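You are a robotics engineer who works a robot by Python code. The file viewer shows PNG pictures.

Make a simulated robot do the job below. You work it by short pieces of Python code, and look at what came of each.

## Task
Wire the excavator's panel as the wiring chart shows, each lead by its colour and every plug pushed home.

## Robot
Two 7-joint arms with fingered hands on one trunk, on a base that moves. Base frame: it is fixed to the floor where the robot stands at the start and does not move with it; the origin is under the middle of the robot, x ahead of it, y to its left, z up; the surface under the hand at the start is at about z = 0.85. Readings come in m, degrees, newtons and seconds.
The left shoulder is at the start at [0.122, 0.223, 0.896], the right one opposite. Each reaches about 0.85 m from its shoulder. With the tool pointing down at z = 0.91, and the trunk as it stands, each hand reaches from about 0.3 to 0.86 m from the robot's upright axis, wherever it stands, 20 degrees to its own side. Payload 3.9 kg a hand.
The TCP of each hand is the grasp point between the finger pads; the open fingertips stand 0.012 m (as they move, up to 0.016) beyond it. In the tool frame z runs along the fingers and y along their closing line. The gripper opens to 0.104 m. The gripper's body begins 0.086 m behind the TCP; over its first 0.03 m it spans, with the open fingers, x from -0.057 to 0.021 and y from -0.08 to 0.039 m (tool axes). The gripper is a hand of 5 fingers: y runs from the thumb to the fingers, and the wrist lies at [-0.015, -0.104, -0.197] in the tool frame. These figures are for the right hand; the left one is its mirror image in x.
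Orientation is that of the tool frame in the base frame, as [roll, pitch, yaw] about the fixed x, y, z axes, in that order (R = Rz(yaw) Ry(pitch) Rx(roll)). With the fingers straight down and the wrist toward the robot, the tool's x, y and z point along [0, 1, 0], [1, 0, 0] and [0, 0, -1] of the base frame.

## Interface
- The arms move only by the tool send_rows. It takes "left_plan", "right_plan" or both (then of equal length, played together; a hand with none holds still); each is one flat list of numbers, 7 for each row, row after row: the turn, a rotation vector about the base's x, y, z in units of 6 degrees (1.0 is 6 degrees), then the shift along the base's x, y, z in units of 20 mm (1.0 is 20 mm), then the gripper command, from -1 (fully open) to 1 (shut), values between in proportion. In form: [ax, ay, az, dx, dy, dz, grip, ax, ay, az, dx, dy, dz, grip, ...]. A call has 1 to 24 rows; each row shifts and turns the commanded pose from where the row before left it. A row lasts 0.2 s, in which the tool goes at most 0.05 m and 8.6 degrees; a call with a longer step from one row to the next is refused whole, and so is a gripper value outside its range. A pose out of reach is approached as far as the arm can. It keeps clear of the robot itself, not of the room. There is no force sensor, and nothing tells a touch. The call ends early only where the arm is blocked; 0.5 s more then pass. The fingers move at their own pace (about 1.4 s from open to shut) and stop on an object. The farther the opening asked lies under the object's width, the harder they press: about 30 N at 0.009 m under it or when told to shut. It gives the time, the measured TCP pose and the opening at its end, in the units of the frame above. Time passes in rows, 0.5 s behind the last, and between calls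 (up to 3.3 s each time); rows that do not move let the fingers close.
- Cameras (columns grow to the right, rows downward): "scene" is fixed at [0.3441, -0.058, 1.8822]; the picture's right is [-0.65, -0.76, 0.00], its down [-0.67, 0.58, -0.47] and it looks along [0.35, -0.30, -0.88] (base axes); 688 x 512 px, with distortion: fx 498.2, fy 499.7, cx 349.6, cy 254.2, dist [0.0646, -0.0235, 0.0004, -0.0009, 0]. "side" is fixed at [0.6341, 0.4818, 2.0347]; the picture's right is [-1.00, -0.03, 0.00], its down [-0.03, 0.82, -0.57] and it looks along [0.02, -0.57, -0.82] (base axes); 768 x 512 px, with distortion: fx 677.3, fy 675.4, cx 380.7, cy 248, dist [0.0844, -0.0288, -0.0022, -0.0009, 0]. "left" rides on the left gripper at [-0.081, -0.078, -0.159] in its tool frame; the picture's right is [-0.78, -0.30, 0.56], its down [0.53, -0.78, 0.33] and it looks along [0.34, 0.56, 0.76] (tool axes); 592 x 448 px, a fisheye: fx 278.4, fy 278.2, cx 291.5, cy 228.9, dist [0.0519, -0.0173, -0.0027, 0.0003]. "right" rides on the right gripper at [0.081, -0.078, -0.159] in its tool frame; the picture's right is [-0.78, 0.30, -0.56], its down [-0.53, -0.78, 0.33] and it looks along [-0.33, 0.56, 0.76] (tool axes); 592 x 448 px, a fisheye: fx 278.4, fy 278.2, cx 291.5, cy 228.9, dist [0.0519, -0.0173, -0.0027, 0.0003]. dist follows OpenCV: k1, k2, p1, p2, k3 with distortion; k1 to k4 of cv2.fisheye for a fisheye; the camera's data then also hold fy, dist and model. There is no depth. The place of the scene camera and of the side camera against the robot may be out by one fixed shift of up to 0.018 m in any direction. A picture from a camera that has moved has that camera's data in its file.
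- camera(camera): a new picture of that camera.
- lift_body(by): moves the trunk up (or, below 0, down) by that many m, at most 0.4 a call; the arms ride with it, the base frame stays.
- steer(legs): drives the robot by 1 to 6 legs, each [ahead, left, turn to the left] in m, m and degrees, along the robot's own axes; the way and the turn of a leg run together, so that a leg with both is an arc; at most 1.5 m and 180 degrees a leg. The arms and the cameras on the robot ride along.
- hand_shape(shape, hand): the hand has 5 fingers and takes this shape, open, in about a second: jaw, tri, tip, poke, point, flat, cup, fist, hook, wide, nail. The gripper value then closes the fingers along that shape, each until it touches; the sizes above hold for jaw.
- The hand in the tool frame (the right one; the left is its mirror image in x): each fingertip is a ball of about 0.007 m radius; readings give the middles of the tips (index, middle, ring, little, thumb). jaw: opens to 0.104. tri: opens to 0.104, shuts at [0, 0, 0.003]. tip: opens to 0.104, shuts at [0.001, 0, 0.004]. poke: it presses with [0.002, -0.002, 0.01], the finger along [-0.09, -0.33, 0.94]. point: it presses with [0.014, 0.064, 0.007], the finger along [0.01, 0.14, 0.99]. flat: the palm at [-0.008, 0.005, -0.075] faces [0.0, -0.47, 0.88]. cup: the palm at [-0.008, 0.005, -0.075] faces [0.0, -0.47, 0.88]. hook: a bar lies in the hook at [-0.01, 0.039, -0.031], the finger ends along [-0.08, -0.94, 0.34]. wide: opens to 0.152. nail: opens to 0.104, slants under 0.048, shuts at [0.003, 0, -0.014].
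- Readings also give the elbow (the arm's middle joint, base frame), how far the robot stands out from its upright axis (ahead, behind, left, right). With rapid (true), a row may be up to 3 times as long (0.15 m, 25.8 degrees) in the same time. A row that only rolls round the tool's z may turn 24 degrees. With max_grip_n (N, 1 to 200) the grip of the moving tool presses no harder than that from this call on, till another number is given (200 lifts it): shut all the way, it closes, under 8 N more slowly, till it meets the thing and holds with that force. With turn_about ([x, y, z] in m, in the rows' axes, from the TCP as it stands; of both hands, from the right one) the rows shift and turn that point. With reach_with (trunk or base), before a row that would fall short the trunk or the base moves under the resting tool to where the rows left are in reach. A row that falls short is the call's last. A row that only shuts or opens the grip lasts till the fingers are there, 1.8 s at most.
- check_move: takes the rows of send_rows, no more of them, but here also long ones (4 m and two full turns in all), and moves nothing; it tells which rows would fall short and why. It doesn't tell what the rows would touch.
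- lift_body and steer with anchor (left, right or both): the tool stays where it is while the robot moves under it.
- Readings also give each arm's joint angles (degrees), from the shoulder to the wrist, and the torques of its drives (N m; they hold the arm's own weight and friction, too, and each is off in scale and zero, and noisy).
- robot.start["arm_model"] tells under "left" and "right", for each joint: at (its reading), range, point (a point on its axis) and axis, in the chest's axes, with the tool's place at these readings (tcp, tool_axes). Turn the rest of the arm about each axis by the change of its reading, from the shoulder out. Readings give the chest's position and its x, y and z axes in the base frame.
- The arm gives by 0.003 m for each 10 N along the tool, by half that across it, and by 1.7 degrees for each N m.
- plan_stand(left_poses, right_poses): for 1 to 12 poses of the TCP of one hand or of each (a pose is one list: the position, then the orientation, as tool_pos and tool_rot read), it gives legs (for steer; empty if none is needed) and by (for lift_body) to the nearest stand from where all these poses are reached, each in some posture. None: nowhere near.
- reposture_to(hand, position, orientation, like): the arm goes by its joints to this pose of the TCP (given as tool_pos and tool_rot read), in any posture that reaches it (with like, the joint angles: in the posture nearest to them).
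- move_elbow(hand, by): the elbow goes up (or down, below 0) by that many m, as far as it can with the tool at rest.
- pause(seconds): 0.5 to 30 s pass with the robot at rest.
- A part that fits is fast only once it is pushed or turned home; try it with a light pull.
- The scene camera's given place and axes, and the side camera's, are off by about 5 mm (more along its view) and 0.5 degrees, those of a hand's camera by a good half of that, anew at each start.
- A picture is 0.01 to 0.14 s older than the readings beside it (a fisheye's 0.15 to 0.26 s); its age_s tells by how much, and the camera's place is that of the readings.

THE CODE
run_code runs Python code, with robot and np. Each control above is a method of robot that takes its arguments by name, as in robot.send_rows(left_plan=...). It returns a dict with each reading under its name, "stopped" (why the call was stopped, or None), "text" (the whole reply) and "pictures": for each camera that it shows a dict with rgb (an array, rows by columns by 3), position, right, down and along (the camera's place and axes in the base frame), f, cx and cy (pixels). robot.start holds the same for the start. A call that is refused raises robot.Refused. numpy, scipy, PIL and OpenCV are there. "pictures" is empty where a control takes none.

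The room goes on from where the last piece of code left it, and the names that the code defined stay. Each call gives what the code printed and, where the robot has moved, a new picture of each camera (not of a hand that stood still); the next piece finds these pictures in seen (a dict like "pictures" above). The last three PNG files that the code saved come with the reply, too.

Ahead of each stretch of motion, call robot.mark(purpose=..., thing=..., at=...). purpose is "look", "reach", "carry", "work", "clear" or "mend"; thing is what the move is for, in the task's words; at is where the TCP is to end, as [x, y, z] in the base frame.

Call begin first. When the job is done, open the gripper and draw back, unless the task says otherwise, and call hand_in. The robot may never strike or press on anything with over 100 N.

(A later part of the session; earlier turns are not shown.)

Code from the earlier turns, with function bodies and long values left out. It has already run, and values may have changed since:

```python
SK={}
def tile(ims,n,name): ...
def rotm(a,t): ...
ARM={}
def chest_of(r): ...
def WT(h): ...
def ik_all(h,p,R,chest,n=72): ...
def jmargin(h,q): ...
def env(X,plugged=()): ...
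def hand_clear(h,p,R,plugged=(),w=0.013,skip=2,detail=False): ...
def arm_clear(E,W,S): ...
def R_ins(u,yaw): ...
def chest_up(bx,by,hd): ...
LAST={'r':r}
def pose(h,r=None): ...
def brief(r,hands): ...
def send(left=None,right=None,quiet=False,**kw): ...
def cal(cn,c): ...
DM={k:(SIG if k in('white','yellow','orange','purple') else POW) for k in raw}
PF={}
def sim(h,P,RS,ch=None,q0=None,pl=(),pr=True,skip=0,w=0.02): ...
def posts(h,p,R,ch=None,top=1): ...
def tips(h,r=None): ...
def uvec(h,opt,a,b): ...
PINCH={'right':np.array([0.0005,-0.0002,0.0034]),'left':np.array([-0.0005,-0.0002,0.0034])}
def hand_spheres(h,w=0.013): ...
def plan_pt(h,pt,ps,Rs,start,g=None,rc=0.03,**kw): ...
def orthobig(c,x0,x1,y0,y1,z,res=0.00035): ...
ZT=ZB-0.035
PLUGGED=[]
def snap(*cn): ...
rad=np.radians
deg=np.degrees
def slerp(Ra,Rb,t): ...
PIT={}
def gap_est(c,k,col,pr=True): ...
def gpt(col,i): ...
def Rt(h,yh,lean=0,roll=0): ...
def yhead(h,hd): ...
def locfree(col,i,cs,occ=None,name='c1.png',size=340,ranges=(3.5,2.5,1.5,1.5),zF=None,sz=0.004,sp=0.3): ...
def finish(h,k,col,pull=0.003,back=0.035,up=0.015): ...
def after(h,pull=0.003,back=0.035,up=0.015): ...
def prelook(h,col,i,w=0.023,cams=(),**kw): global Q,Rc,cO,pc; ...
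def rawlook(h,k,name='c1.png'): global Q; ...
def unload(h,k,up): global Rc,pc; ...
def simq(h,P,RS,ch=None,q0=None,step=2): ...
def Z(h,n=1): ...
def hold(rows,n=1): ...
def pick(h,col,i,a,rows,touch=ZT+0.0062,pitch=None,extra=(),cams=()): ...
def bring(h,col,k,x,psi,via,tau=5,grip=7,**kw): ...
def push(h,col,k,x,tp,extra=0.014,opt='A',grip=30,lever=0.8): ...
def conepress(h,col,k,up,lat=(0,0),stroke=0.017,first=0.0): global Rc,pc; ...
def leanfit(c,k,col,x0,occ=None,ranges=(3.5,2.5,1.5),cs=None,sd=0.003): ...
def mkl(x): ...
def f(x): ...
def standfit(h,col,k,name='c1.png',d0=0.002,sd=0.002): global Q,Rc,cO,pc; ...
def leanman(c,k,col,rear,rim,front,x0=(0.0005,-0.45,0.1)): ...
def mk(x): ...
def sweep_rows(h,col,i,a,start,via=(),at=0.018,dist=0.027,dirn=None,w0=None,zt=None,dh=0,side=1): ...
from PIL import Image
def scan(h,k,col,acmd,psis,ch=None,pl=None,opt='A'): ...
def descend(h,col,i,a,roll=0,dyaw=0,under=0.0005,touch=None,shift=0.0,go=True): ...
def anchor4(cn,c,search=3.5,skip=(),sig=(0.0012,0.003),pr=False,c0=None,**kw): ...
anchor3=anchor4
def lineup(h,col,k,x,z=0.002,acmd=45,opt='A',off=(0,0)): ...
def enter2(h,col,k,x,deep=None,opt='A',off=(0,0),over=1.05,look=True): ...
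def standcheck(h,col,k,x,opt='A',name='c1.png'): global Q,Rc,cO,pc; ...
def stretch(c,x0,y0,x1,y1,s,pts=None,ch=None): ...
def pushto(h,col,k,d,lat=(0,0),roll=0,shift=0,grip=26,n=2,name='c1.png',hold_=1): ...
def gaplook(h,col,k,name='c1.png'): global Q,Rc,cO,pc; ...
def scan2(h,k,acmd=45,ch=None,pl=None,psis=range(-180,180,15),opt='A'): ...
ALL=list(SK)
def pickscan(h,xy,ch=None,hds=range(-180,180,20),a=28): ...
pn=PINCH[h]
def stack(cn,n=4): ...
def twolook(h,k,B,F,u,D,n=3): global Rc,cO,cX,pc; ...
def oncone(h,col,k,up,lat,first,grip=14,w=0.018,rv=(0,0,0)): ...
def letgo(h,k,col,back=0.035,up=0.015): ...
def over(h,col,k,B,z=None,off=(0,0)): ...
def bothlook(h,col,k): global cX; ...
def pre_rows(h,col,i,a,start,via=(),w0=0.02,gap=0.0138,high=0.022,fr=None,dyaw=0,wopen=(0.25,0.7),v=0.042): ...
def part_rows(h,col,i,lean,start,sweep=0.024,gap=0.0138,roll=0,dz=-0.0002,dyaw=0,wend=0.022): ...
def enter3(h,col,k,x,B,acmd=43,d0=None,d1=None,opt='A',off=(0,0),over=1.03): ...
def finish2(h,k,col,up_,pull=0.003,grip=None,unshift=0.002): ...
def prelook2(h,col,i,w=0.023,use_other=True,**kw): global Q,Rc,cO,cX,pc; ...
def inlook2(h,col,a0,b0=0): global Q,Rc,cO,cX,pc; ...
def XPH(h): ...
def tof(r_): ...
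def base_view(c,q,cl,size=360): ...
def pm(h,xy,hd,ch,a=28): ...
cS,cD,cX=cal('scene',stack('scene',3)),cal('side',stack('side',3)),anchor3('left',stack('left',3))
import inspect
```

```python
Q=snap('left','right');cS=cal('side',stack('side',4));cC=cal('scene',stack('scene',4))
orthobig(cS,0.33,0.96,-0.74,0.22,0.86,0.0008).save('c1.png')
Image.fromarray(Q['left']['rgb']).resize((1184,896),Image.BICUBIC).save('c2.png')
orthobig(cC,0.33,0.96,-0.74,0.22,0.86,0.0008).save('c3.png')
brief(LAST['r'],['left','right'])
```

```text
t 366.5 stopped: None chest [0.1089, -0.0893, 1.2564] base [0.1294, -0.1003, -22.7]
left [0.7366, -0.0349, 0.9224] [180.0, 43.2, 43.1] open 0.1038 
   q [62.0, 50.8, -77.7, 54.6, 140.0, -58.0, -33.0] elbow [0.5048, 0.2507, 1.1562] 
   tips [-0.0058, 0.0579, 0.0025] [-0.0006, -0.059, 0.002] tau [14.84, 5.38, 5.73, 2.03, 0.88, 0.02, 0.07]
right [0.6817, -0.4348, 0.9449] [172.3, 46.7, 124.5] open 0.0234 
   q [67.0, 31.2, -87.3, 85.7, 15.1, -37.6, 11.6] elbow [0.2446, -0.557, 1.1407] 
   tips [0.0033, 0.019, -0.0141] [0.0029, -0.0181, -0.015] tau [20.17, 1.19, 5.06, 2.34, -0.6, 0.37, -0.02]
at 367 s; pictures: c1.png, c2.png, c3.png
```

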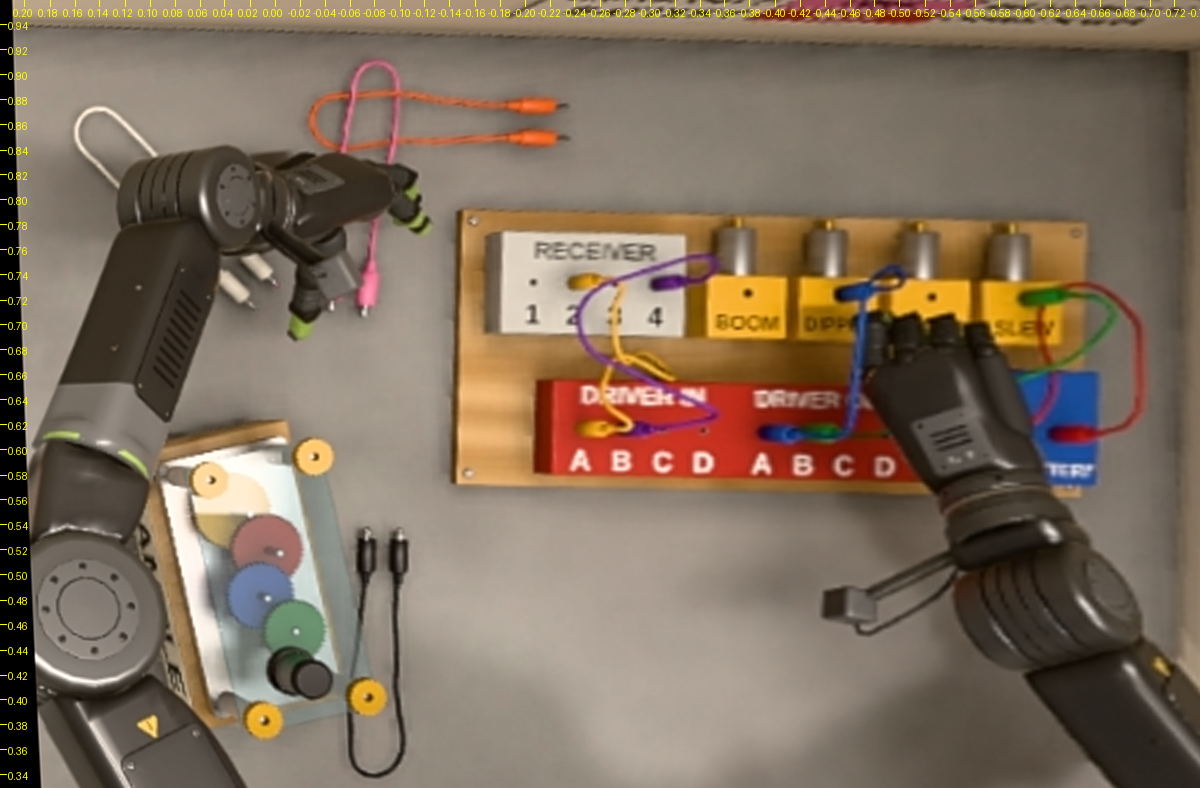

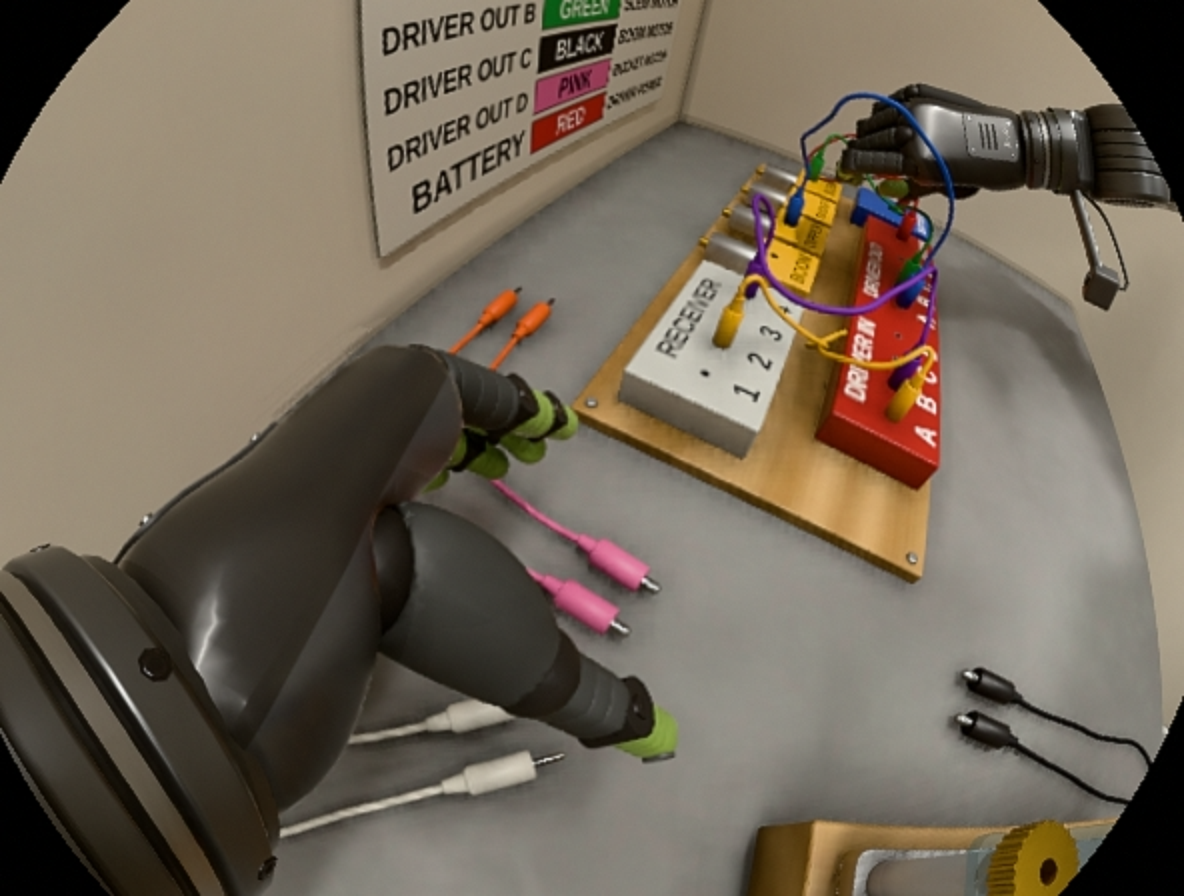

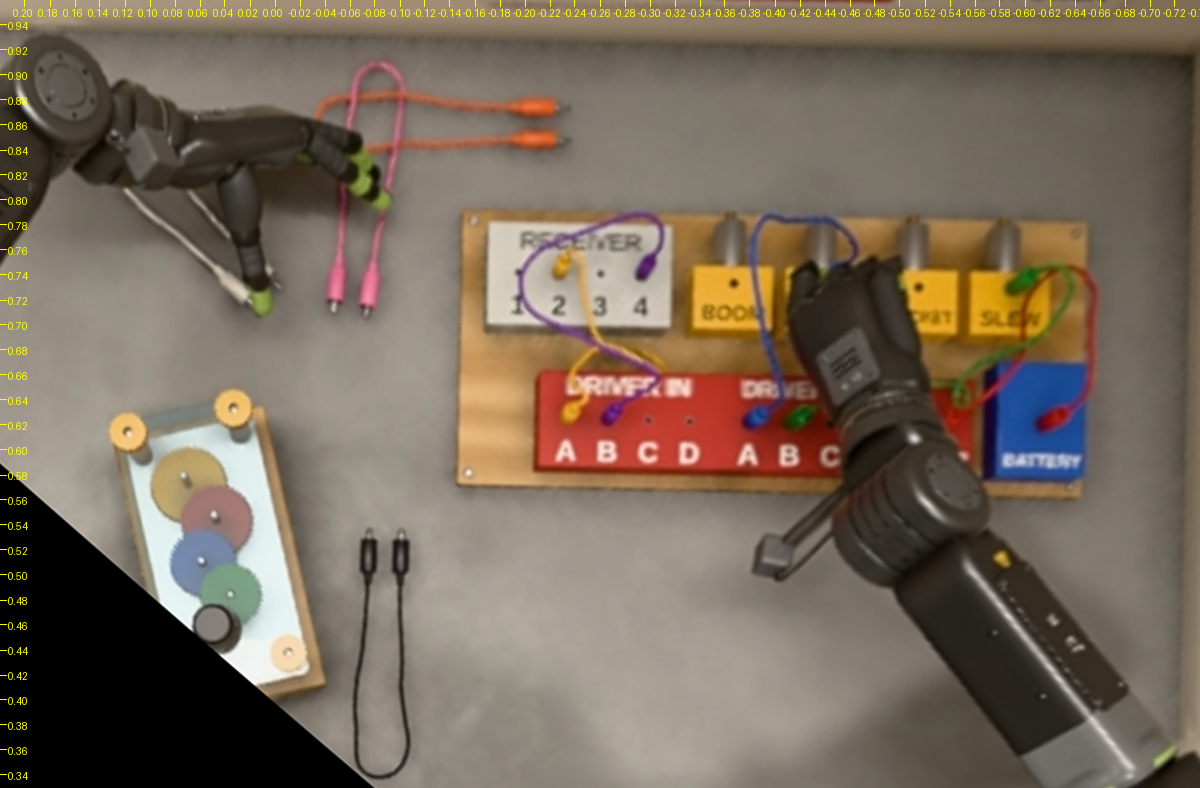

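```python
chN=chest_up(0.1294,-0.1003,-46);print(chN, chest_of(LAST['r']))
CAMP={'right':np.array([0.081,-0.078,-0.159]),'left':np.array([-0.081,-0.078,-0.159])};CAMA={'right':np.array([-0.33,0.56,0.76]),'left':np.array([0.34,0.56,0.76])}
LP={}
for k,psi in(('OD',-44),('OC',-44),('BUC',-72),('BOOM',-68),('R1',-44),('R3',-44),('IC',-44),('ID',-44)):
    R=R_ins(uvec('left','A',rad(32),0),psi);p=SK[k]+[0,0,0.034]-R@PINCH['left'];c=p+R@CAMP['left'];LP[k]=(p,R,c);v=SK[k]-c
    print(k,'cam',np.round(c,3),'az %.0f el %.0f'%(deg(np.arctan2(v[1],v[0])),deg(np.arcsin(v[2]/np.linalg.norm(v)))),'wrist',np.round(p+R@WT('left'),3))
res=[]
ch0=chest_of(LAST['r'])
for x in np.arange(0.36,0.66,0.04):
  for y in(-0.68,-0.64,-0.60,-0.56):
    for z in(0.93,0.99,1.05):
      for yh in(-20,0,20,40,60,80):
        for lean in(-20,5,30,55):
            R=Rt('right',yh,lean);p=np.array([x,y,z])
            if hand_clear('right',p,R,PLUGGED,0.02,0)<0.02: continue
            ok=True
            for ch in(chN,):
                o=ik_all('right',p,R,ch,36)
                if o is None: ok=False;break
                qq,E,W,S=o;sc=np.minimum(jmargin('right',qq),arm_clear(E,W,S)*500);sc=np.where(qq[:,5]<0,sc,-99)
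                if sc.max()<12: ok=False;break
            if not ok: continue
            c=p+R@CAMP['right'];a=R@CAMA['right'];s=[]
            for k in('OD','OC','IC','ID','R3','BUC','BOOM'):
                v=SK[k]-c;d=np.linalg.norm(v);v/=d;w=SK[k]-LP[k][2];w/=np.linalg.norm(w)
                s.append((np.linalg.norm(np.cross(v,w))*278/d/1000)*(deg(np.arccos(v@a))<55))
            res.append((np.mean(s),x,y,z,yh,lean,sc.max(),np.round(s,2),np.round(c,2)))
res.sort(key=lambda r:-r[0])
for r in res[:25]: print(np.round(r[:7],2),r[7],r[8])
```

```text
(array([ 0.1095, -0.0797,  1.2523]), array([[ 0.6947,  0.7193,  0.0024],
       [-0.7193,  0.6947, -0.0025],
       [-0.0035,  0.    ,  1.    ]])) (array([ 0.1089, -0.0893,  1.2564]), array([[ 0.9236,  0.3834,  0.0045],
       [-0.3834,  0.9236, -0.0006],
       [-0.0043, -0.0012,  1.    ]]))
OD cam [ 0.444 -0.531  0.93 ] az 21 el -14 wrist [ 0.437 -0.499  1.032]
OC cam [ 0.444 -0.499  0.93 ] az 21 el -14 wrist [ 0.438 -0.467  1.032]
BUC cam [ 0.541 -0.48   0.93 ] az -7 el -14 wrist [ 0.55  -0.449  1.032]
BOOM cam [ 0.543 -0.348  0.93 ] az -3 el -14 wrist [ 0.55  -0.317  1.032]
R1 cam [ 0.563 -0.255  0.93 ] az 21 el -14 wrist [ 0.556 -0.224  1.032]
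R3 cam [ 0.561 -0.319  0.93 ] az 21 el -14 wrist [ 0.555 -0.287  1.032]
IC cam [ 0.447 -0.357  0.93 ] az 21 el -14 wrist [ 0.441 -0.325  1.032]
ID cam [ 0.447 -0.389  0.93 ] az 21 el -14 wrist [ 0.44  -0.357  1.032]
code268:26: RuntimeWarning: invalid value encountered in arccos
  s.append((np.linalg.norm(np.cross(v,w))*278/d/1000)*(deg(np.arccos(v@a))<55))
[ 0.62  0.6  -0.56  0.99  0.    5.   23.63] [0.82 0.78 0.62 0.65 0.39 0.53 0.55] [ 0.52 -0.49  1.16]
[  0.59   0.64  -0.56   0.93   0.   -20.    12.27] [1.43 1.4  0.   0.   0.   0.64 0.7 ] [ 0.56 -0.43  1.05]
[  0.59   0.6   -0.56   0.99 -20.    30.    27.95] [0.75 0.71 0.57 0.6  0.38 0.55 0.55] [ 0.52 -0.54  1.17]
[ 0.58  0.6  -0.56  0.93  0.    5.   14.77] [0.95 0.9  0.   0.72 0.39 0.52 0.58] [ 0.52 -0.49  1.1 ]
[ 0.57  0.6  -0.56  1.05  0.    5.   25.08] [0.7  0.68 0.57 0.59 0.39 0.51 0.52] [ 0.52 -0.49  1.22]
[  0.56   0.56  -0.56   1.05 -20.     5.    38.85] [0.7  0.68 0.57 0.59 0.38 0.49 0.5 ] [ 0.51 -0.47  1.22]
[ 0.56  0.56 -0.56  0.93  0.    5.   33.69] [0.78 0.73 0.57 0.6  0.32 0.41 0.48] [ 0.48 -0.49  1.1 ]
[  0.54   0.6   -0.56   1.05  20.   -20.    31.6 ] [0.71 0.69 0.56 0.58 0.34 0.44 0.46] [ 0.48 -0.46  1.17]
[  0.54   0.6   -0.56   1.05 -20.    30.    31.09] [0.66 0.63 0.52 0.55 0.37 0.52 0.51] [ 0.52 -0.54  1.23]
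[ 0.54  0.56 -0.56  0.99  0.    5.   35.96] [0.71 0.68 0.54 0.57 0.33 0.44 0.47] [ 0.48 -0.49  1.16]
[  0.54   0.56  -0.56   0.93 -20.    30.    37.27] [0.71 0.66 0.53 0.56 0.33 0.46 0.5 ] [ 0.48 -0.54  1.11]
[  0.53   0.64  -0.56   1.05  20.   -20.    19.51] [0.8  0.78 0.   0.67 0.4  0.52 0.54] [ 0.52 -0.46  1.17]
[ 0.52  0.56 -0.6   0.99  0.    5.   32.56] [0.67 0.64 0.52 0.54 0.33 0.46 0.48] [ 0.48 -0.53  1.16]
[  0.52   0.6   -0.56   0.93 -20.   -20.    20.11] [1.46 1.47 0.   0.   0.   0.68 0.  ] [ 0.57 -0.41  1.05]
[  0.51   0.56  -0.56   0.99 -20.    30.    38.71] [0.65 0.62 0.51 0.53 0.33 0.47 0.48] [ 0.48 -0.54  1.17]
[ 0.51  0.56 -0.56  1.05  0.    5.   36.77] [0.64 0.61 0.51 0.53 0.34 0.44 0.46] [ 0.48 -0.49  1.22]
[  0.5    0.64  -0.56   0.99   0.   -20.    16.65] [1.1  1.09 0.   0.   0.   0.64 0.67] [ 0.56 -0.43  1.11]
[ 0.49  0.56 -0.56  0.93 20.    5.   14.18] [0.66 0.62 0.51 0.53 0.29 0.39 0.46] [ 0.46 -0.52  1.1 ]
[  0.49   0.52  -0.56   1.05 -20.     5.    46.72] [0.63 0.61 0.51 0.53 0.33 0.42 0.43] [ 0.47 -0.47  1.22]
[ 0.49  0.56 -0.6   1.05  0.    5.   33.7 ] [0.61 0.59 0.49 0.51 0.33 0.45 0.46] [ 0.48 -0.53  1.22]
[  0.49   0.6   -0.56   0.93 -20.     5.    26.12] [1.1  1.05 0.   0.   0.   0.61 0.65] [ 0.55 -0.47  1.1 ]
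[ 0.49  0.56 -0.56  0.99 20.    5.   26.92] [0.63 0.6  0.49 0.51 0.31 0.42 0.45] [ 0.46 -0.52  1.16]
[  0.48   0.56  -0.56   1.05 -20.    30.    38.43] [0.59 0.57 0.48 0.5  0.33 0.46 0.45] [ 0.48 -0.54  1.23]
[  0.48   0.6   -0.56   0.99  20.   -20.    30.75] [0.8  0.76 0.   0.62 0.32 0.41 0.47] [ 0.48 -0.46  1.11]
[  0.48   0.6   -0.56   0.99  40.   -20.    27.84] [0.65 0.61 0.49 0.51 0.29 0.37 0.44] [ 0.46 -0.51  1.11]
at 367 s; pictures: none, as the robot has not moved
```

```python
def body(h,p,R,ch,sgn=None,q0=None,w=0.02):
    o=ik_all(h,p,R,ch,48)
    if o is None: return None
    qq,E,W,S=o;m=jmargin(h,qq);sc=np.minimum(m,arm_clear(E,W,S)*500)
    if sgn: sc=np.where(np.sign(qq[:,5])==sgn,sc,-99)
    i=np.argmax(sc) if q0 is None else np.argmin(np.linalg.norm(qq-q0,axis=1)+0.03*np.maximum(0,12-m))
    Sp=hand_spheres(h,w);X=np.c_[p+Sp[:,:3]@R.T,Sp[:,3]]
    A=[np.r_[W+(E[i]-W)*t,0.05+0.012*t] for t in np.linspace(0.15,1,7)]+[np.r_[E[i]+(S-E[i])*t,0.06] for t in(.25,.5)]
    return np.r_[X,A],sc[i],qq[i]
def bdist(A,B): return (np.linalg.norm(A[:,None,:3]-B[None,:,:3],axis=2)-A[:,None,3]-B[None,:,3]).min()
LB=[]
for k,(p,R,c) in LP.items():
    for dz in(-0.02,0.05,0.15):
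        b=body('left',p+[0,0,dz],R,chN)
        if b: LB.append(b[0])
for xy in((0.5,-0.3),(0.5,-0.4),(0.47,-0.45)):
    for hd in(-220,-180,-140,-100):
        R=Rt('left',yhead('left',rad(hd)),28);b=body('left',np.r_[xy,ZT+0.006]-R@PINCH['left'],R,chN)
        if b and b[1]>5: LB.append(b[0])
LB=np.vstack(LB);res=[]
for x in np.arange(0.24,0.70,0.04):
  for y in(-0.68,-0.64,-0.60):
    for z in(0.93,1.0,1.07,1.14,1.2):
      for yh in(-20,0,20,40,60):
        for lean in(-20,5,30,55):
            R=Rt('right',yh,lean);p=np.array([x,y,z])
            if hand_clear('right',p,R,PLUGGED,0.02,0)<0.025: continue
            b=body('right',p,R,chN,-1)
            if b is None or b[1]<12: continue
            cl=bdist(b[0],LB)
            if cl<0.035: continue
            c=p+R@CAMP['right'];a=R@CAMA['right'];a/=np.linalg.norm(a);s=[]
            for k in('OD','OC','IC','ID','R3','BUC','BOOM'):
                v=SK[k]-c;d=np.linalg.norm(v);v/=d;w=SK[k]-LP[k][2];w/=np.linalg.norm(w)
                s.append((np.linalg.norm(np.cross(v,w))*278/d/1000)*(deg(np.arccos(v@a))<55))
            res.append((np.mean(s),x,y,z,yh,lean,b[1],cl*1000,np.round(s,2),np.round(c,2),np.round(deg(b[2]))))
res.sort(key=lambda r:-r[0]);print(len(res))
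for r in res[:22]: print(np.round(r[:8],2),*r[8:])
R=Rt('right',0,5);b=body('right',np.array([0.37,-0.58,0.92])-R@PINCH['right'],R,chN,-1);print('old plan',b[1],bdist(b[0],LB))
```

```text
236
[  0.48   0.56  -0.6    1.14 -20.     5.    36.6   46.72] [0.56 0.55 0.47 0.49 0.36 0.45 0.45] [ 0.51 -0.51  1.31] [ 98.  14. -89.  51.  91. -60.  14.]
[  0.47   0.6   -0.6    1.2  -20.     5.    12.81  73.32] [0.53 0.52 0.46 0.48 0.37 0.46 0.45] [ 0.55 -0.51  1.37] [ 108.   -7. -127.   15.  142.  -62.   -7.]
[ 0.44  0.56 -0.6   1.14  0.    5.   31.96 57.04] [0.53 0.51 0.44 0.46 0.33 0.43 0.42] [ 0.48 -0.53  1.31] [ 98.   9. -90.  36. 111. -64. -21.]
[  0.44   0.56  -0.6    1.2  -20.     5.    33.94  58.48] [0.5  0.49 0.44 0.45 0.34 0.42 0.42] [ 0.51 -0.51  1.37] [104.  11. -88.  45.  95. -65.  11.]
[ 0.41  0.56 -0.6   1.2   0.    5.   23.88 66.46] [0.48 0.47 0.41 0.42 0.32 0.4  0.39] [ 0.48 -0.53  1.37] [ 108.    4. -112.   26.  136.  -66.  -27.]
[  0.41   0.52  -0.6    1.2  -20.     5.    43.39  36.04] [0.47 0.46 0.41 0.42 0.32 0.39 0.39] [ 0.47 -0.51  1.37] [105.  20. -91.  60.  95. -64.  17.]
[  0.41   0.56  -0.6    1.2   20.   -20.    36.58  62.58] [0.48 0.47 0.41 0.42 0.3  0.37 0.38] [ 0.44 -0.5   1.32] [103.  14. -88.  51.  99. -61. -35.]
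[ 0.4   0.52 -0.6   1.14  0.    5.   37.08 39.52] [0.48 0.47 0.4  0.42 0.29 0.38 0.38] [ 0.44 -0.53  1.31] [ 84.  15. -54.  53.  77. -78. -13.]
[  0.4    0.52  -0.64   1.2  -20.     5.    37.35  70.83] [0.46 0.45 0.4  0.41 0.31 0.39 0.38] [ 0.47 -0.55  1.37] [ 112.   17. -109.   49.  116.  -58.    4.]
[  0.38   0.6   -0.6    1.14 -20.     5.    24.39  43.9 ] [0.6  0.58 0.   0.52 0.   0.5  0.49] [ 0.55 -0.51  1.31] [ 99.   1. -93.  30. 100. -59.   4.]
[ 0.38  0.52 -0.6   1.2   0.    5.   37.94 46.25] [0.45 0.43 0.38 0.39 0.29 0.37 0.36] [ 0.44 -0.53  1.37] [ 108.   17. -100.   48.  121.  -64.  -17.]
[  0.38   0.6   -0.6    1.2   20.   -20.    24.66  66.37] [0.52 0.51 0.   0.46 0.33 0.42 0.41] [ 0.48 -0.5   1.32] [104.   2. -92.  31. 108. -61. -45.]
[  0.37   0.56  -0.6    1.2   40.   -20.    32.65  55.48] [0.44 0.43 0.37 0.38 0.27 0.36 0.36] [ 0.42 -0.55  1.32] [103.  10. -90.  37. 120. -68. -68.]
[  0.37   0.48  -0.64   1.2  -20.     5.    34.32  63.14] [0.43 0.42 0.37 0.38 0.28 0.36 0.35] [ 0.43 -0.55  1.37] [ 116.   25. -113.   62.  116.  -55.    8.]
[  0.37   0.52  -0.6    1.2   20.   -20.    45.35  49.5 ] [0.44 0.43 0.37 0.39 0.27 0.34 0.34] [ 0.4  -0.5   1.32] [105.  22. -91.  64. 100. -59. -30.]
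[  0.36   0.52  -0.64   1.2   20.   -20.    39.12  74.34] [0.43 0.42 0.36 0.37 0.26 0.34 0.34] [ 0.4  -0.54  1.32] [ 109.   20. -101.   54.  113.  -56.  -41.]
[ 0.35  0.48 -0.6   1.2   0.    5.   35.14 37.57] [0.41 0.4  0.35 0.36 0.27 0.33 0.33] [ 0.4  -0.53  1.37] [ 112.   25. -104.   61.  122.  -61.  -13.]
[  0.34   0.56  -0.64   1.2   20.   -20.    33.4   67.79] [0.47 0.45 0.   0.41 0.29 0.38 0.38] [ 0.44 -0.54  1.32] [104.  10. -90.  38. 106. -62. -46.]
[  0.34   0.44  -0.64   1.2  -20.     5.    32.51  67.05] [0.4  0.39 0.34 0.35 0.25 0.33 0.33] [ 0.39 -0.55  1.37] [ 116.   33. -108.   72.  109.  -56.   12.]
[  0.34   0.52  -0.6    1.2   40.   -20.    38.52  50.24] [0.4  0.39 0.34 0.35 0.24 0.32 0.32] [ 0.38 -0.55  1.32] [105.  20. -93.  54. 120. -64. -62.]
[  0.33   0.48  -0.64   1.14  20.   -20.    36.81  43.42] [0.4  0.39 0.33 0.34 0.23 0.3  0.32] [ 0.36 -0.54  1.26] [ 76.  23. -47.  71.  66. -78. -37.]
[  0.33   0.48  -0.64   1.2   20.   -20.    36.84  64.43] [0.39 0.38 0.33 0.34 0.24 0.31 0.31] [ 0.36 -0.54  1.32] [ 112.   28. -105.   66.  114.  -53.  -38.]
old plan 44.986323338373516 0.02126377576002369
at 367 s; pictures: none, as the robot has not moved
```

```python
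h='right';st=pose(h);pn=PINCH[h];X=st[0]+st[1]@pn;print(X,tips(h))
R1_=Rt('right',10,25)
rows,P,RS=plan_pt(h,pn,[X+[-0.02,-0.018,0.025],[0.60,-0.485,1.02],[0.50,-0.49,1.02],[0.43,-0.48,0.98]],[slerp(st[1],R1_,f) for f in(0,0.25,0.7,1)],st,rc=0.04,e0=1.5,e1=2)
q=sim(h,P,RS,pl=PLUGGED,w=0.023)
b=body('right',P[-1],RS[-1],chest_of(LAST['r']),q0=q)[0]
Rz=rotm(np.array([0,0,1.]),rad(-23.5));c0=np.array([0.1294,-0.1003,0])
for f in(0,.25,.5,.75,1):
    Rz=rotm(np.array([0,0,1.]),rad(-23.5*f));b2=np.c_[(b[:,:3]-c0)@Rz.T+c0,b[:,3]];print(f,'env',np.round((env(b2[:,:3])-b2[:,3]).min(),3),'left clearance',np.round(bdist(b2,LB),3),'tip',np.round(b2[0,:3],3),'elbow',np.round(b2[-3,:3],3))
pL,RL=pose('left');q=rad(LAST['r']['left_joint angles'])
for hd in(-28,-34,-40,-46):
    q=simq('left',[pL],[RL],chest_up(0.1294,-0.1003,hd),q)
rowsR=rows;PR=P
```

```text
[ 0.672  -0.4275  0.9526] [[ 0.6876 -0.4134  0.9538]
 [ 0.6576 -0.4175  0.9826]
 [ 0.6575 -0.4249  1.0007]
 [ 0.6572 -0.4284  1.0133]
 [ 0.659  -0.437   0.9513]]
right 13 rows; joint margin [56 51 48 46 44 43 42 41 41 40 39 39 39] 
 arm [104  83  69  56  48  41  36  32  29  27  25  25  25] 
 hand [ 50  66  76  88  98 104 111 119 117 105  93  85  82] 
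 q end [  82.   70. -102.  105.  114.  -36.   -8.]
0 env 0.028 left clearance -0.068 tip [ 0.449 -0.476  0.981] elbow [ 0.062 -0.637  1.235]
0.25 env 0.036 left clearance -0.053 tip [ 0.408 -0.507  0.981] elbow [ 0.007 -0.627  1.235]
0.5 env 0.046 left clearance -0.007 tip [ 0.365 -0.533  0.981] elbow [-0.046 -0.612  1.235]
0.75 env 0.036 left clearance 0.045 tip [ 0.32  -0.555  0.981] elbow [-0.098 -0.592  1.235]
1 env 0.032 left clearance 0.096 tip [ 0.272 -0.572  0.981] elbow [-0.147 -0.566  1.235]
0 [ 60  59 -78  60 144 -56 -34] m 20 dq 8
0 [ 53  69 -75  66 148 -52 -35] m 16 dq 10
0 [ 39  78 -64  71 152 -50 -38] m 12 dq 14
0 [ 16  86 -49  75 166 -47 -47] m -2 dq 23
at 367 s; pictures: none, as the robot has not moved
```

```python
print(deg(ARM['left']['lim']).round())
cL=anchor3('left',Q['left']);print(len(cL['obs']),np.round(cL['nudge']*1000,1))
PF['pink',0]=(np.array([0.7225,-0.0485,ZT+0.00675]),rad(174));PF['pink',1]=(np.array([0.7185,-0.0755,ZT+0.00675]),rad(174));PIT['pink',0]=0;PIT['pink',1]=0
ims=[]
for i in(0,1): ims+=locfree('pink',i,[cL,cS,cC],name=None,sz=0.0005,sp=0.02,ranges=(6,3.5,2.5,1.5),size=300)
tile(ims,3,'c1.png')
G=gpt('pink',0);R=Rt('left',yhead('left',PF['pink',0][1]),28);p=G+[0,0,0.03]-R@PINCH['left']
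for hd in(-22.7,-34,-40,-46):
    print(hd);posts('left',p,R,chest_up(0.1294,-0.1003,hd));print(' now pose');posts('left',pL,RL,chest_up(0.1294,-0.1003,hd))
```

```text
[[ -66.  170.]
 [ -23.  147.]
 [-147.  147.]
 [   2.  144.]
 [-164.  164.]
 [-115.  115.]
 [-172.  172.]]
29 [ 0.4  0.3  0.8  1.3  0.7 -0.3]
pink 0 [ 0.7207 -0.0475  0.8587] [173.6   1.2] moved [-1.8  1.   0.9] [46, 30, 39] rms 0.97 pin over table 5.0
pink 1 [ 0.7164 -0.0734  0.8584] [171.7  -0.2] moved [-2.1  2.1  0.6] [46, 43, 39] rms 0.55 pin over table 4.6
-22.7
Traceback (most recent call last):
  File "code271", line 9, in <module>
    print(hd);posts('left',p,R,chest_up(0.1294,-0.1003,hd));print(' now pose');posts('left',pL,RL,chest_up(0.1294,-0.1003,hd))
              ~~~~~^^^^^^^^^^^^^^^^^^^^^^^^^^^^^^^^^^^^^^^^
  File "code28", line 3, in posts
    q,E,W,S=ik_all(h,p,R,ch or chest_of(LAST['r']));m=jmargin(h,q);c=arm_clear(E,W,S)*1000;out=[]
    ^^^^^^^
TypeError: cannot unpack non-iterable NoneType object
at 367 s; pictures: c1.png
```

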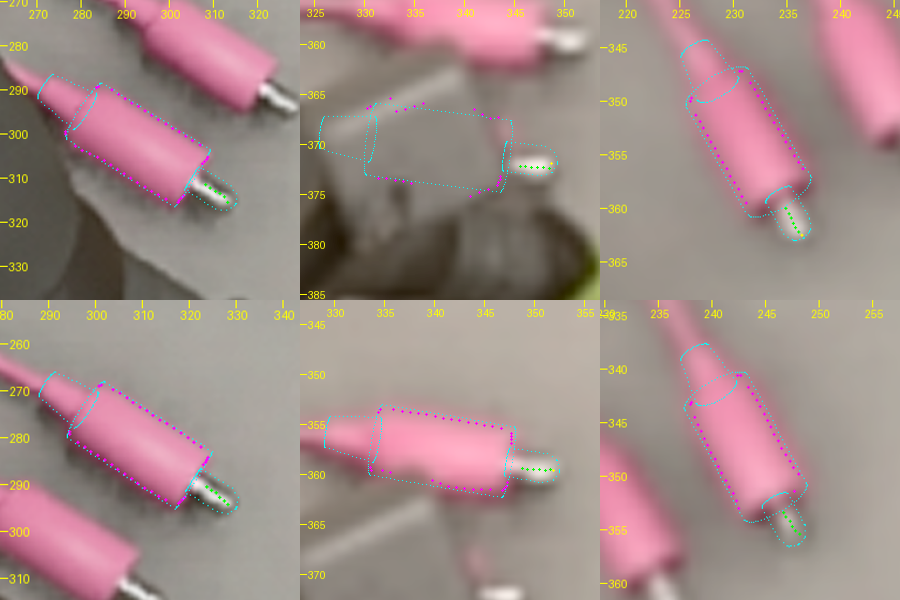

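```python
locfree('pink',0,[cL,cC],name=None,sz=0.0005,sp=0.02,zF=ZT+0.00675);locfree('pink',1,[cL,cS,cC],name=None,sz=0.0005,sp=0.02,zF=ZT+0.00675)
G=gpt('pink',0);R=Rt('left',yhead('left',PF['pink',0][1]),28);p=G+[0,0,0.03]-R@PINCH['left'];print('wrist',p+R@WT('left'),pL+RL@WT('left'))
for hd in(-22.7,-28,-34,-40,-46):
    print(hd)
    for nm,a in(('pre',(p,R)),('now',(pL,RL))):
        try: print(' ',nm);posts('left',*a,chest_up(0.1294,-0.1003,hd))
        except Exception as e: print('   none')
```

```text
pink 0 [ 0.7206 -0.0475  0.8589] [173.8   1.9] moved [-0.1 -0.   0.2] [46, 39] rms 0.59 pin over table 5.3
pink 1 [ 0.7163 -0.0734  0.8584] [171.8  -0.3] moved [-0. -0. -0.] [46, 43, 39] rms 0.55 pin over table 4.6
wrist [0.8485 0.0429 1.0415] [0.7718 0.141  1.0559]
-22.7
  pre
   none
  now
   [ 53.  47. -56.  52. 123. -65. -28.] margin 41 clear 78 [0.4918 0.2377 1.1195]
   [  78.   49. -111.   52.  -12.   55.  135.] margin 36 clear 110 [0.5199 0.2329 1.197 ]
-28
  pre
   none
  now
   [ 43.  54. -44.  60. 120. -64. -25.] margin 44 clear 80 [0.4945 0.2491 1.1125]
   [  76.   59. -108.   60.  -15.   52.  136.] margin 36 clear 113 [0.5277 0.2462 1.2013]
-34
  pre
   [ 63.  39. -68.  24. 119. -92. -76.] margin 22 clear 73 [0.5677 0.1061 1.1362]
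   [ 63.  39. -68.  24. -61.  92. 104.] margin 22 clear 73 [0.5677 0.1061 1.1362]
  now
   [ 30.  62. -35.  66. 124. -61. -25.] margin 40 clear 87 [0.5008 0.2609 1.1194]
   [  72.   69. -104.   66.  -16.   49.  136.] margin 36 clear 116 [0.5348 0.2556 1.2059]
-40
  pre
   [ 60.  54. -77.  39. 131. -85. -73.] margin 30 clear 88 [0.5826 0.1396 1.15  ]
   [  73.   53. -111.   39.  -24.   80.  100.] margin 35 clear 105 [0.5946 0.1275 1.1836]
  now
   [  9.  65. -13.  71. 122. -61. -24.] margin 42 clear 87 [0.5019 0.2646 1.1166]
   [  74.   78. -109.   71.  -11.   47.  132.] margin 38 clear 120 [0.5454 0.255  1.2219]
-46
  pre
   [ 48.  64. -64.  48. 130. -83. -71.] margin 32 clear 92 [0.5894 0.1555 1.1511]
   [  71.   64. -108.   48.  -26.   76.  101.] margin 39 clear 102 [0.6056 0.1409 1.1938]
  now
   [-14.  65.  11.  75. 122. -61. -24.] margin 42 clear 87 [0.5016 0.2644 1.1155]
   [ 34.  87. -69.  75. -11.  46. 131.] margin 41 clear 122 [0.549  0.2556 1.2263]
at 367 s; pictures: none, as the robot has not moved
```

```python
for yh,ln,end in((25,45,(0.45,-0.47,0.97)),(10,50,(0.45,-0.47,0.97)),(-5,45,(0.46,-0.47,0.97))):
    R1_=Rt('right',yh,ln)
    rows,P,RS=plan_pt(h,pn,[X+[-0.02,-0.018,0.025],[0.60,-0.48,1.01],[0.52,-0.48,1.0],end],[slerp(st[1],R1_,f) for f in(0,0.25,0.7,1)],st,rc=0.04,e0=1.5,e1=2)
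    q=sim(h,P,RS,pl=PLUGGED,w=0.023);b=body('right',P[-1],RS[-1],chest_of(LAST['r']),q0=q)[0]
    for f in(.5,1):
        Rz=rotm(np.array([0,0,1.]),rad(-23.5*f));b2=np.c_[(b[:,:3]-c0)@Rz.T+c0,b[:,3]];print(f,'env',np.round((env(b2[:,:3])-b2[:,3]).min(),3),'left clearance',np.round(bdist(b2,LB),3),'tip',np.round(b2[0,:3],3),'elbow',np.round(b2[-3,:3],3))
```

```text
right 15 rows; joint margin [56 51 50 50 50 51 53 55 58 55 48 42 36 32 30] 
 arm [104  84  72  61  54  51  49  48  49  50  48  47  46  47  47] 
 hand [50 65 71 78 84 90 94 97 98 82 67 53 42 34 31] 
 q end [ 60.  55. -74.  77. 134. -66. -31.]
0.5 env -0.019 left clearance -0.025 tip [ 0.386 -0.523  0.971] elbow [ 0.019 -0.605  1.16 ]
1 env -0.044 left clearance 0.073 tip [ 0.295 -0.566  0.971] elbow [-0.081 -0.572  1.16 ]
right 16 rows; joint margin [56 51 50 49 48 49 50 51 53 54 52 45 38 31 26 25] 
 arm [104  84  73  62  54  49  46  44  43  43  41  39  38  38  38  38] 
 hand [50 64 69 77 83 88 93 95 98 93 78 65 54 44 37 35] 
 q end [ 57.  62. -76.  85. 139. -51. -24.]
0.5 env -0.006 left clearance -0.01 tip [ 0.387 -0.528  0.971] elbow [-0.021 -0.601  1.157]
1 env -0.024 left clearance 0.087 tip [ 0.295 -0.571  0.971] elbow [-0.12  -0.56   1.157]
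right 16 rows; joint margin [56 51 49 47 46 45 45 45 45 46 46 46 45 35 28 25] 
 arm [104  85  73  62  53  48  43  40  37  34  32  30  28  28  28  28] 
 hand [ 50  64  69  77  83  88  93  94  97 100 102  94  85  76  71  69] 
 q end [ 73.  68. -99.  98. 139. -26. -14.]
0.5 env 0.033 left clearance -0.009 tip [ 0.396 -0.535  0.971] elbow [-0.037 -0.612  1.211]
1 env 0.02 left clearance 0.089 tip [ 0.302 -0.58   0.971] elbow [-0.137 -0.567  1.211]
at 367 s; pictures: none, as the robot has not moved
```

```python
for yh,ln,end in((5,25,(0.46,-0.44,0.96)),(10,15,(0.46,-0.44,0.95)),(0,25,(0.47,-0.45,0.95))):
    R1_=Rt('right',yh,ln)
    rows,P,RS=plan_pt(h,pn,[X+[-0.02,-0.018,0.025],[0.60,-0.475,1.005],[0.52,-0.465,0.99],end],[slerp(st[1],R1_,f) for f in(0,0.25,0.7,1)],st,rc=0.04,e0=1.5,e1=2)
    q=sim(h,P,RS,pl=PLUGGED,w=0.023);b=body('right',P[-1],RS[-1],chest_of(LAST['r']),q0=q)[0]
    for f in(0,.5,1):
        Rz=rotm(np.array([0,0,1.]),rad(-23.5*f));b2=np.c_[(b[:,:3]-c0)@Rz.T+c0,b[:,3]];print(f,'env',np.round((env(b2[:,:3])-b2[:,3]).min(),3),'left clearance',np.round(bdist(b2,LB),3),'tip',np.round(b2[0,:3],3),'elbow',np.round(b2[-3,:3],3))
```

```text
right 13 rows; joint margin [56 51 48 45 44 43 42 41 41 39 38 38 37] 
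 arm [104  84  70  59  52  47  43  39  36  33  31  30  30] 
 hand [ 50  65  72  79  86  91  95  97  99 104 104 105 102] 
 q end [ 74.  64. -95. 107.  94. -31.  15.]
0 env 0.033 left clearance -0.067 tip [ 0.479 -0.438  0.961] elbow [ 0.092 -0.633  1.21 ]
0.5 env 0.049 left clearance -0.041 tip [ 0.403 -0.502  0.961] elbow [-0.016 -0.614  1.21 ]
1 env 0.068 left clearance 0.053 tip [ 0.315 -0.549  0.961] elbow [-0.117 -0.574  1.21 ]
right 12 rows; joint margin [56 50 47 44 42 41 40 39 37 36 35 35] 
 arm [105  84  70  58  51  46  42  39  35  33  32  31] 
 hand [49 65 73 81 88 92 94 96 99 98 96 92] 
 q end [ 73.  62. -94. 109.  80. -36.  19.]
0 env 0.034 left clearance -0.071 tip [ 0.479 -0.436  0.95 ] elbow [ 0.101 -0.631  1.206]
0.5 env 0.049 left clearance -0.045 tip [ 0.403 -0.5    0.95 ] elbow [-0.007 -0.614  1.206]
1 env 0.085 left clearance 0.047 tip [ 0.316 -0.548  0.95 ] elbow [-0.109 -0.576  1.206]
right 14 rows; joint margin [56 51 48 45 43 42 41 40 40 39 39 39 39 39] 
 arm [105  85  73  62  54  49  45  41  38  35  33  32  31  31] 
 hand [49 64 70 77 84 90 92 96 98 99 98 94 92 92] 
 q end [ 73.  63. -95. 105.  87. -29.  23.]
0 env 0.034 left clearance -0.065 tip [ 0.489 -0.449  0.951] elbow [ 0.094 -0.632  1.205]
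0.5 env 0.05 left clearance -0.028 tip [ 0.41  -0.515  0.951] elbow [-0.013 -0.614  1.205]
1 env 0.066 left clearance 0.063 tip [ 0.32  -0.564  0.951] elbow [-0.115 -0.574  1.205]
at 367 s; pictures: none, as the robot has not moved
```

```python
R1_=Rt('right',3,24);end=(0.45,-0.455,0.96)
rows,P,RS=plan_pt(h,pn,[X+[-0.02,-0.018,0.025],[0.60,-0.475,1.005],[0.52,-0.47,0.99],end],[slerp(st[1],R1_,f) for f in(0,0.25,0.7,1)],st,rc=0.04,e0=1.5,e1=2)
q=sim(h,P,RS,pl=PLUGGED,w=0.023)
robot.mark(purpose='clear',thing='blue plug in the dipper motor',at=list(map(float,P[-1])))
r=send(right=rows)
Q=snap('left','right');Image.fromarray(Q['left']['rgb']).resize((1184,896),Image.BICUBIC).save('c2.png')
```

```text
right 13 rows; joint margin [56 50 48 45 43 42 41 41 40 39 37 36 36] 
 arm [104  84  71  59  52  47  42  38  35  31  29  28  27] 
 hand [ 50  65  72  79  86  90  93  97 102 106 107 105 102] 
 q end [ 75.  67. -96. 108.  92. -31.  16.]
t 369.7 stopped: None chest [0.1052, -0.0901, 1.2559] base [0.1294, -0.1003, -22.7]
right [0.4519, -0.45, 0.9439] [-179.8, -23.5, 92.8] open 0.0234 
   q [65.4, 66.4, -84.6, 108.2, 87.2, -35.1, 18.3] elbow [0.0681, -0.6324, 1.1946] 
   tips [0.0033, 0.019, -0.0141] [0.0029, -0.0181, -0.015] tau [12.72, 4.32, 4.89, 1.76, 0.31, 0.91, -0.05]
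at 370 s; pictures: scene, right, side, c2.png
```

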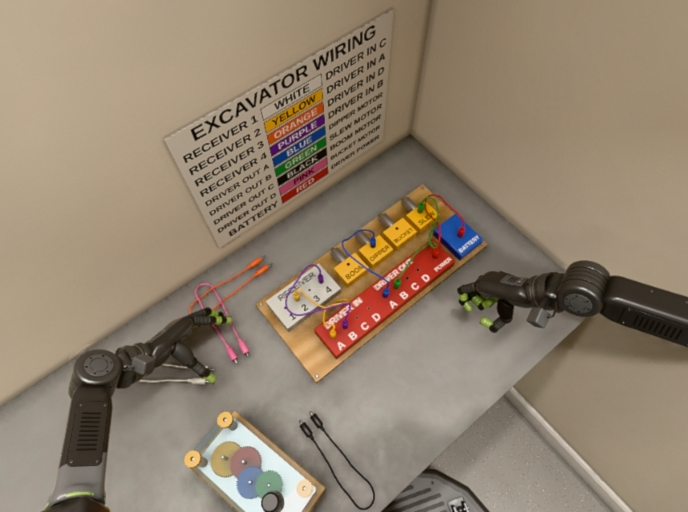

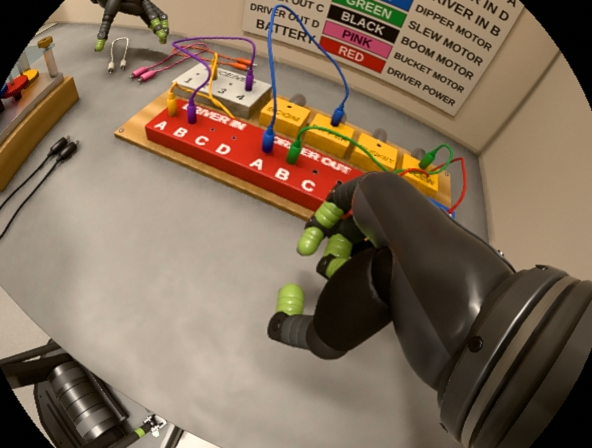

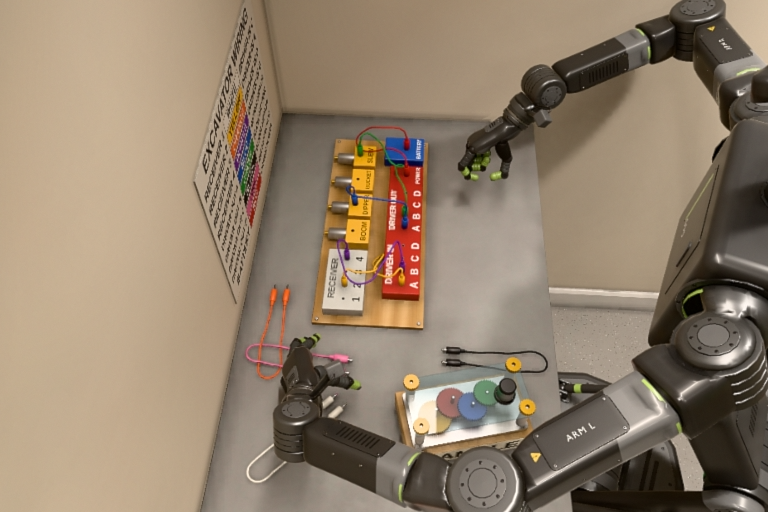

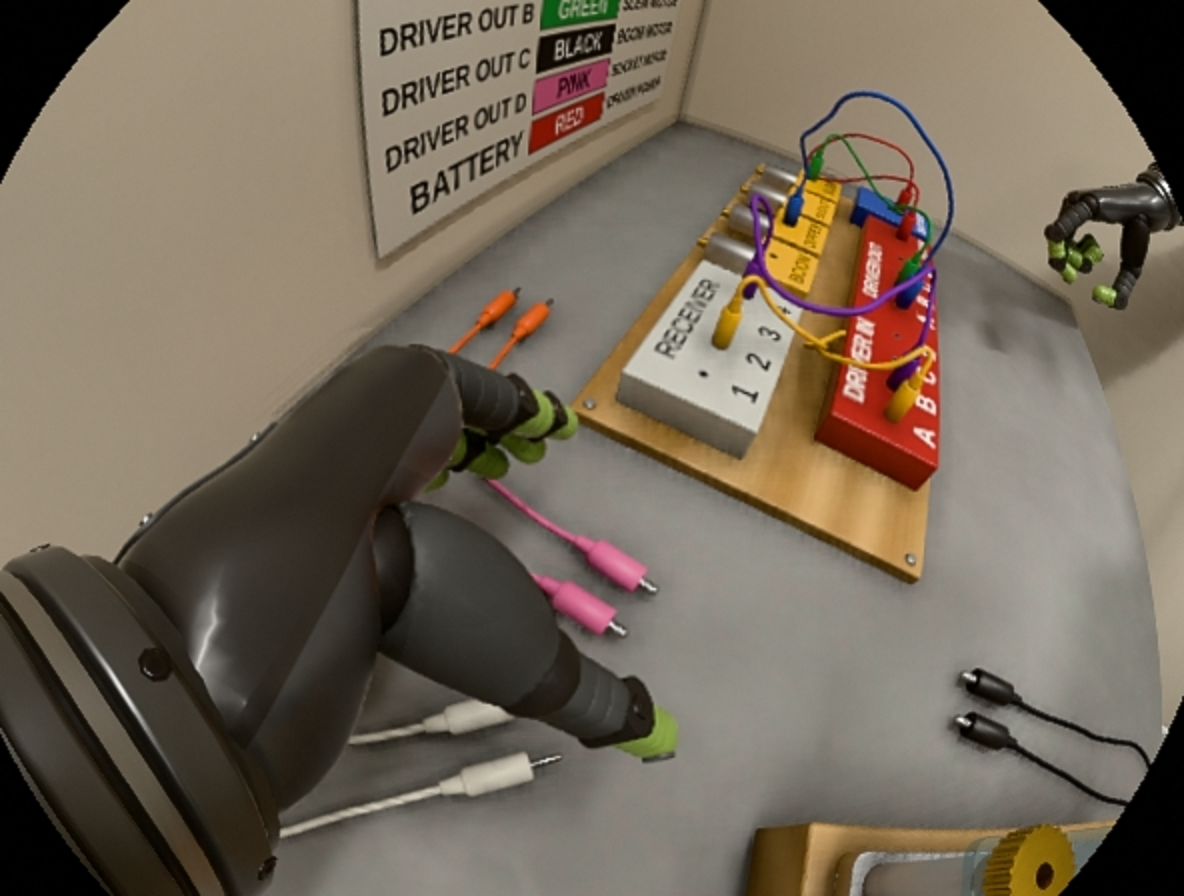

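```python
COL={'IA':'yellow','R2':'yellow','BAT':'red','PW':'red','OB':'green','SLEW':'green','IB':'purple','R4':'purple','OA':'blue','DIP':'blue','OD':'pink','BUC':'pink','OC':'black','BOOM':'black','R1':'white','IC':'white','R3':'orange','ID':'orange'}
cR=anchor3('right',stack('right',3));print(len(cR['obs']),np.round(cR['nudge']*1000,1));CPARK=cR
for k in PLUGGED: print(k,end=' ');gap_est(cR,k,COL[k])
tile([base_view(cR,k,COL[k],300) for k in('IA','IB','OA','OB','R2','R4','DIP','SLEW')],4,'c1.png')
robot.mark(purpose='reach',thing='pink lead',at=list(map(float,pL)))
r=robot.steer(legs=[[0,0,-23.5]],anchor='left');LAST['r']=r;brief(r,['left','right'])
```

```text
24 [-0.9  0.6  0.1 -0.6 -1.1 -1.2]
IA edges at [(np.float64(0.7), 15), (np.float64(13.0), 12), (np.float64(9.5), 9)]
R2 edges at [(np.float64(1.1), 21), (np.float64(6.4), 4), (np.float64(8.9), 3)]
BAT edges at [(np.float64(3.1), 2), (np.float64(10.3), 2), (np.float64(5.5), 1)]
PW edges at [(np.float64(7.5), 1), (np.float64(12.0), 1), (np.float64(5.9), 1)]
OB edges at [(np.float64(0.5), 25), (np.float64(10.0), 8), (np.float64(11.4), 7)]
SLEW edges at [(np.float64(1.1), 47), (np.float64(-2.3), 21), (np.float64(-5.3), 16)]
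IB edges at [(np.float64(1.3), 40), (np.float64(4.4), 12), (np.float64(11.3), 9)]
R4 edges at [(np.float64(1.0), 47), (np.float64(1.6), 47), (np.float64(5.5), 9)]
OA edges at [(np.float64(3.6), 24), (np.float64(0.6), 12), (np.float64(6.8), 10)]
DIP edges at [(np.float64(2.0), 59), (np.float64(7.2), 19), (np.float64(-4.8), 15)]
t 375.4 stopped: None chest [0.1123, -0.0792, 1.2552] base [0.1312, -0.1004, -45.7]
left [0.7351, -0.0335, 0.9232] [-180.0, 43.2, 43.1] open 0.1038 
   q [2.4, 86.3, -35.8, 76.7, 165.0, -46.0, -47.3] elbow [0.5452, 0.2612, 1.2209] 
   tips [-0.0058, 0.0579, 0.0025] [-0.0006, -0.059, 0.002] tau [6.51, 15.55, 5.82, 0.26, 0.72, -0.35, 0.03]
right [0.286, -0.5463, 0.9449] [-179.8, -23.5, 69.5] open 0.0234 
   q [65.4, 66.4, -84.5, 108.2, 87.2, -35.1, 18.4] elbow [-0.1352, -0.5652, 1.1945] 
   tips [0.0033, 0.019, -0.0141] [0.0029, -0.0181, -0.015] tau [13.08, 3.4, 4.82, 1.92, 0.16, 0.99, -0.02]
at 375 s; pictures: scene, right, side, c1.png
```

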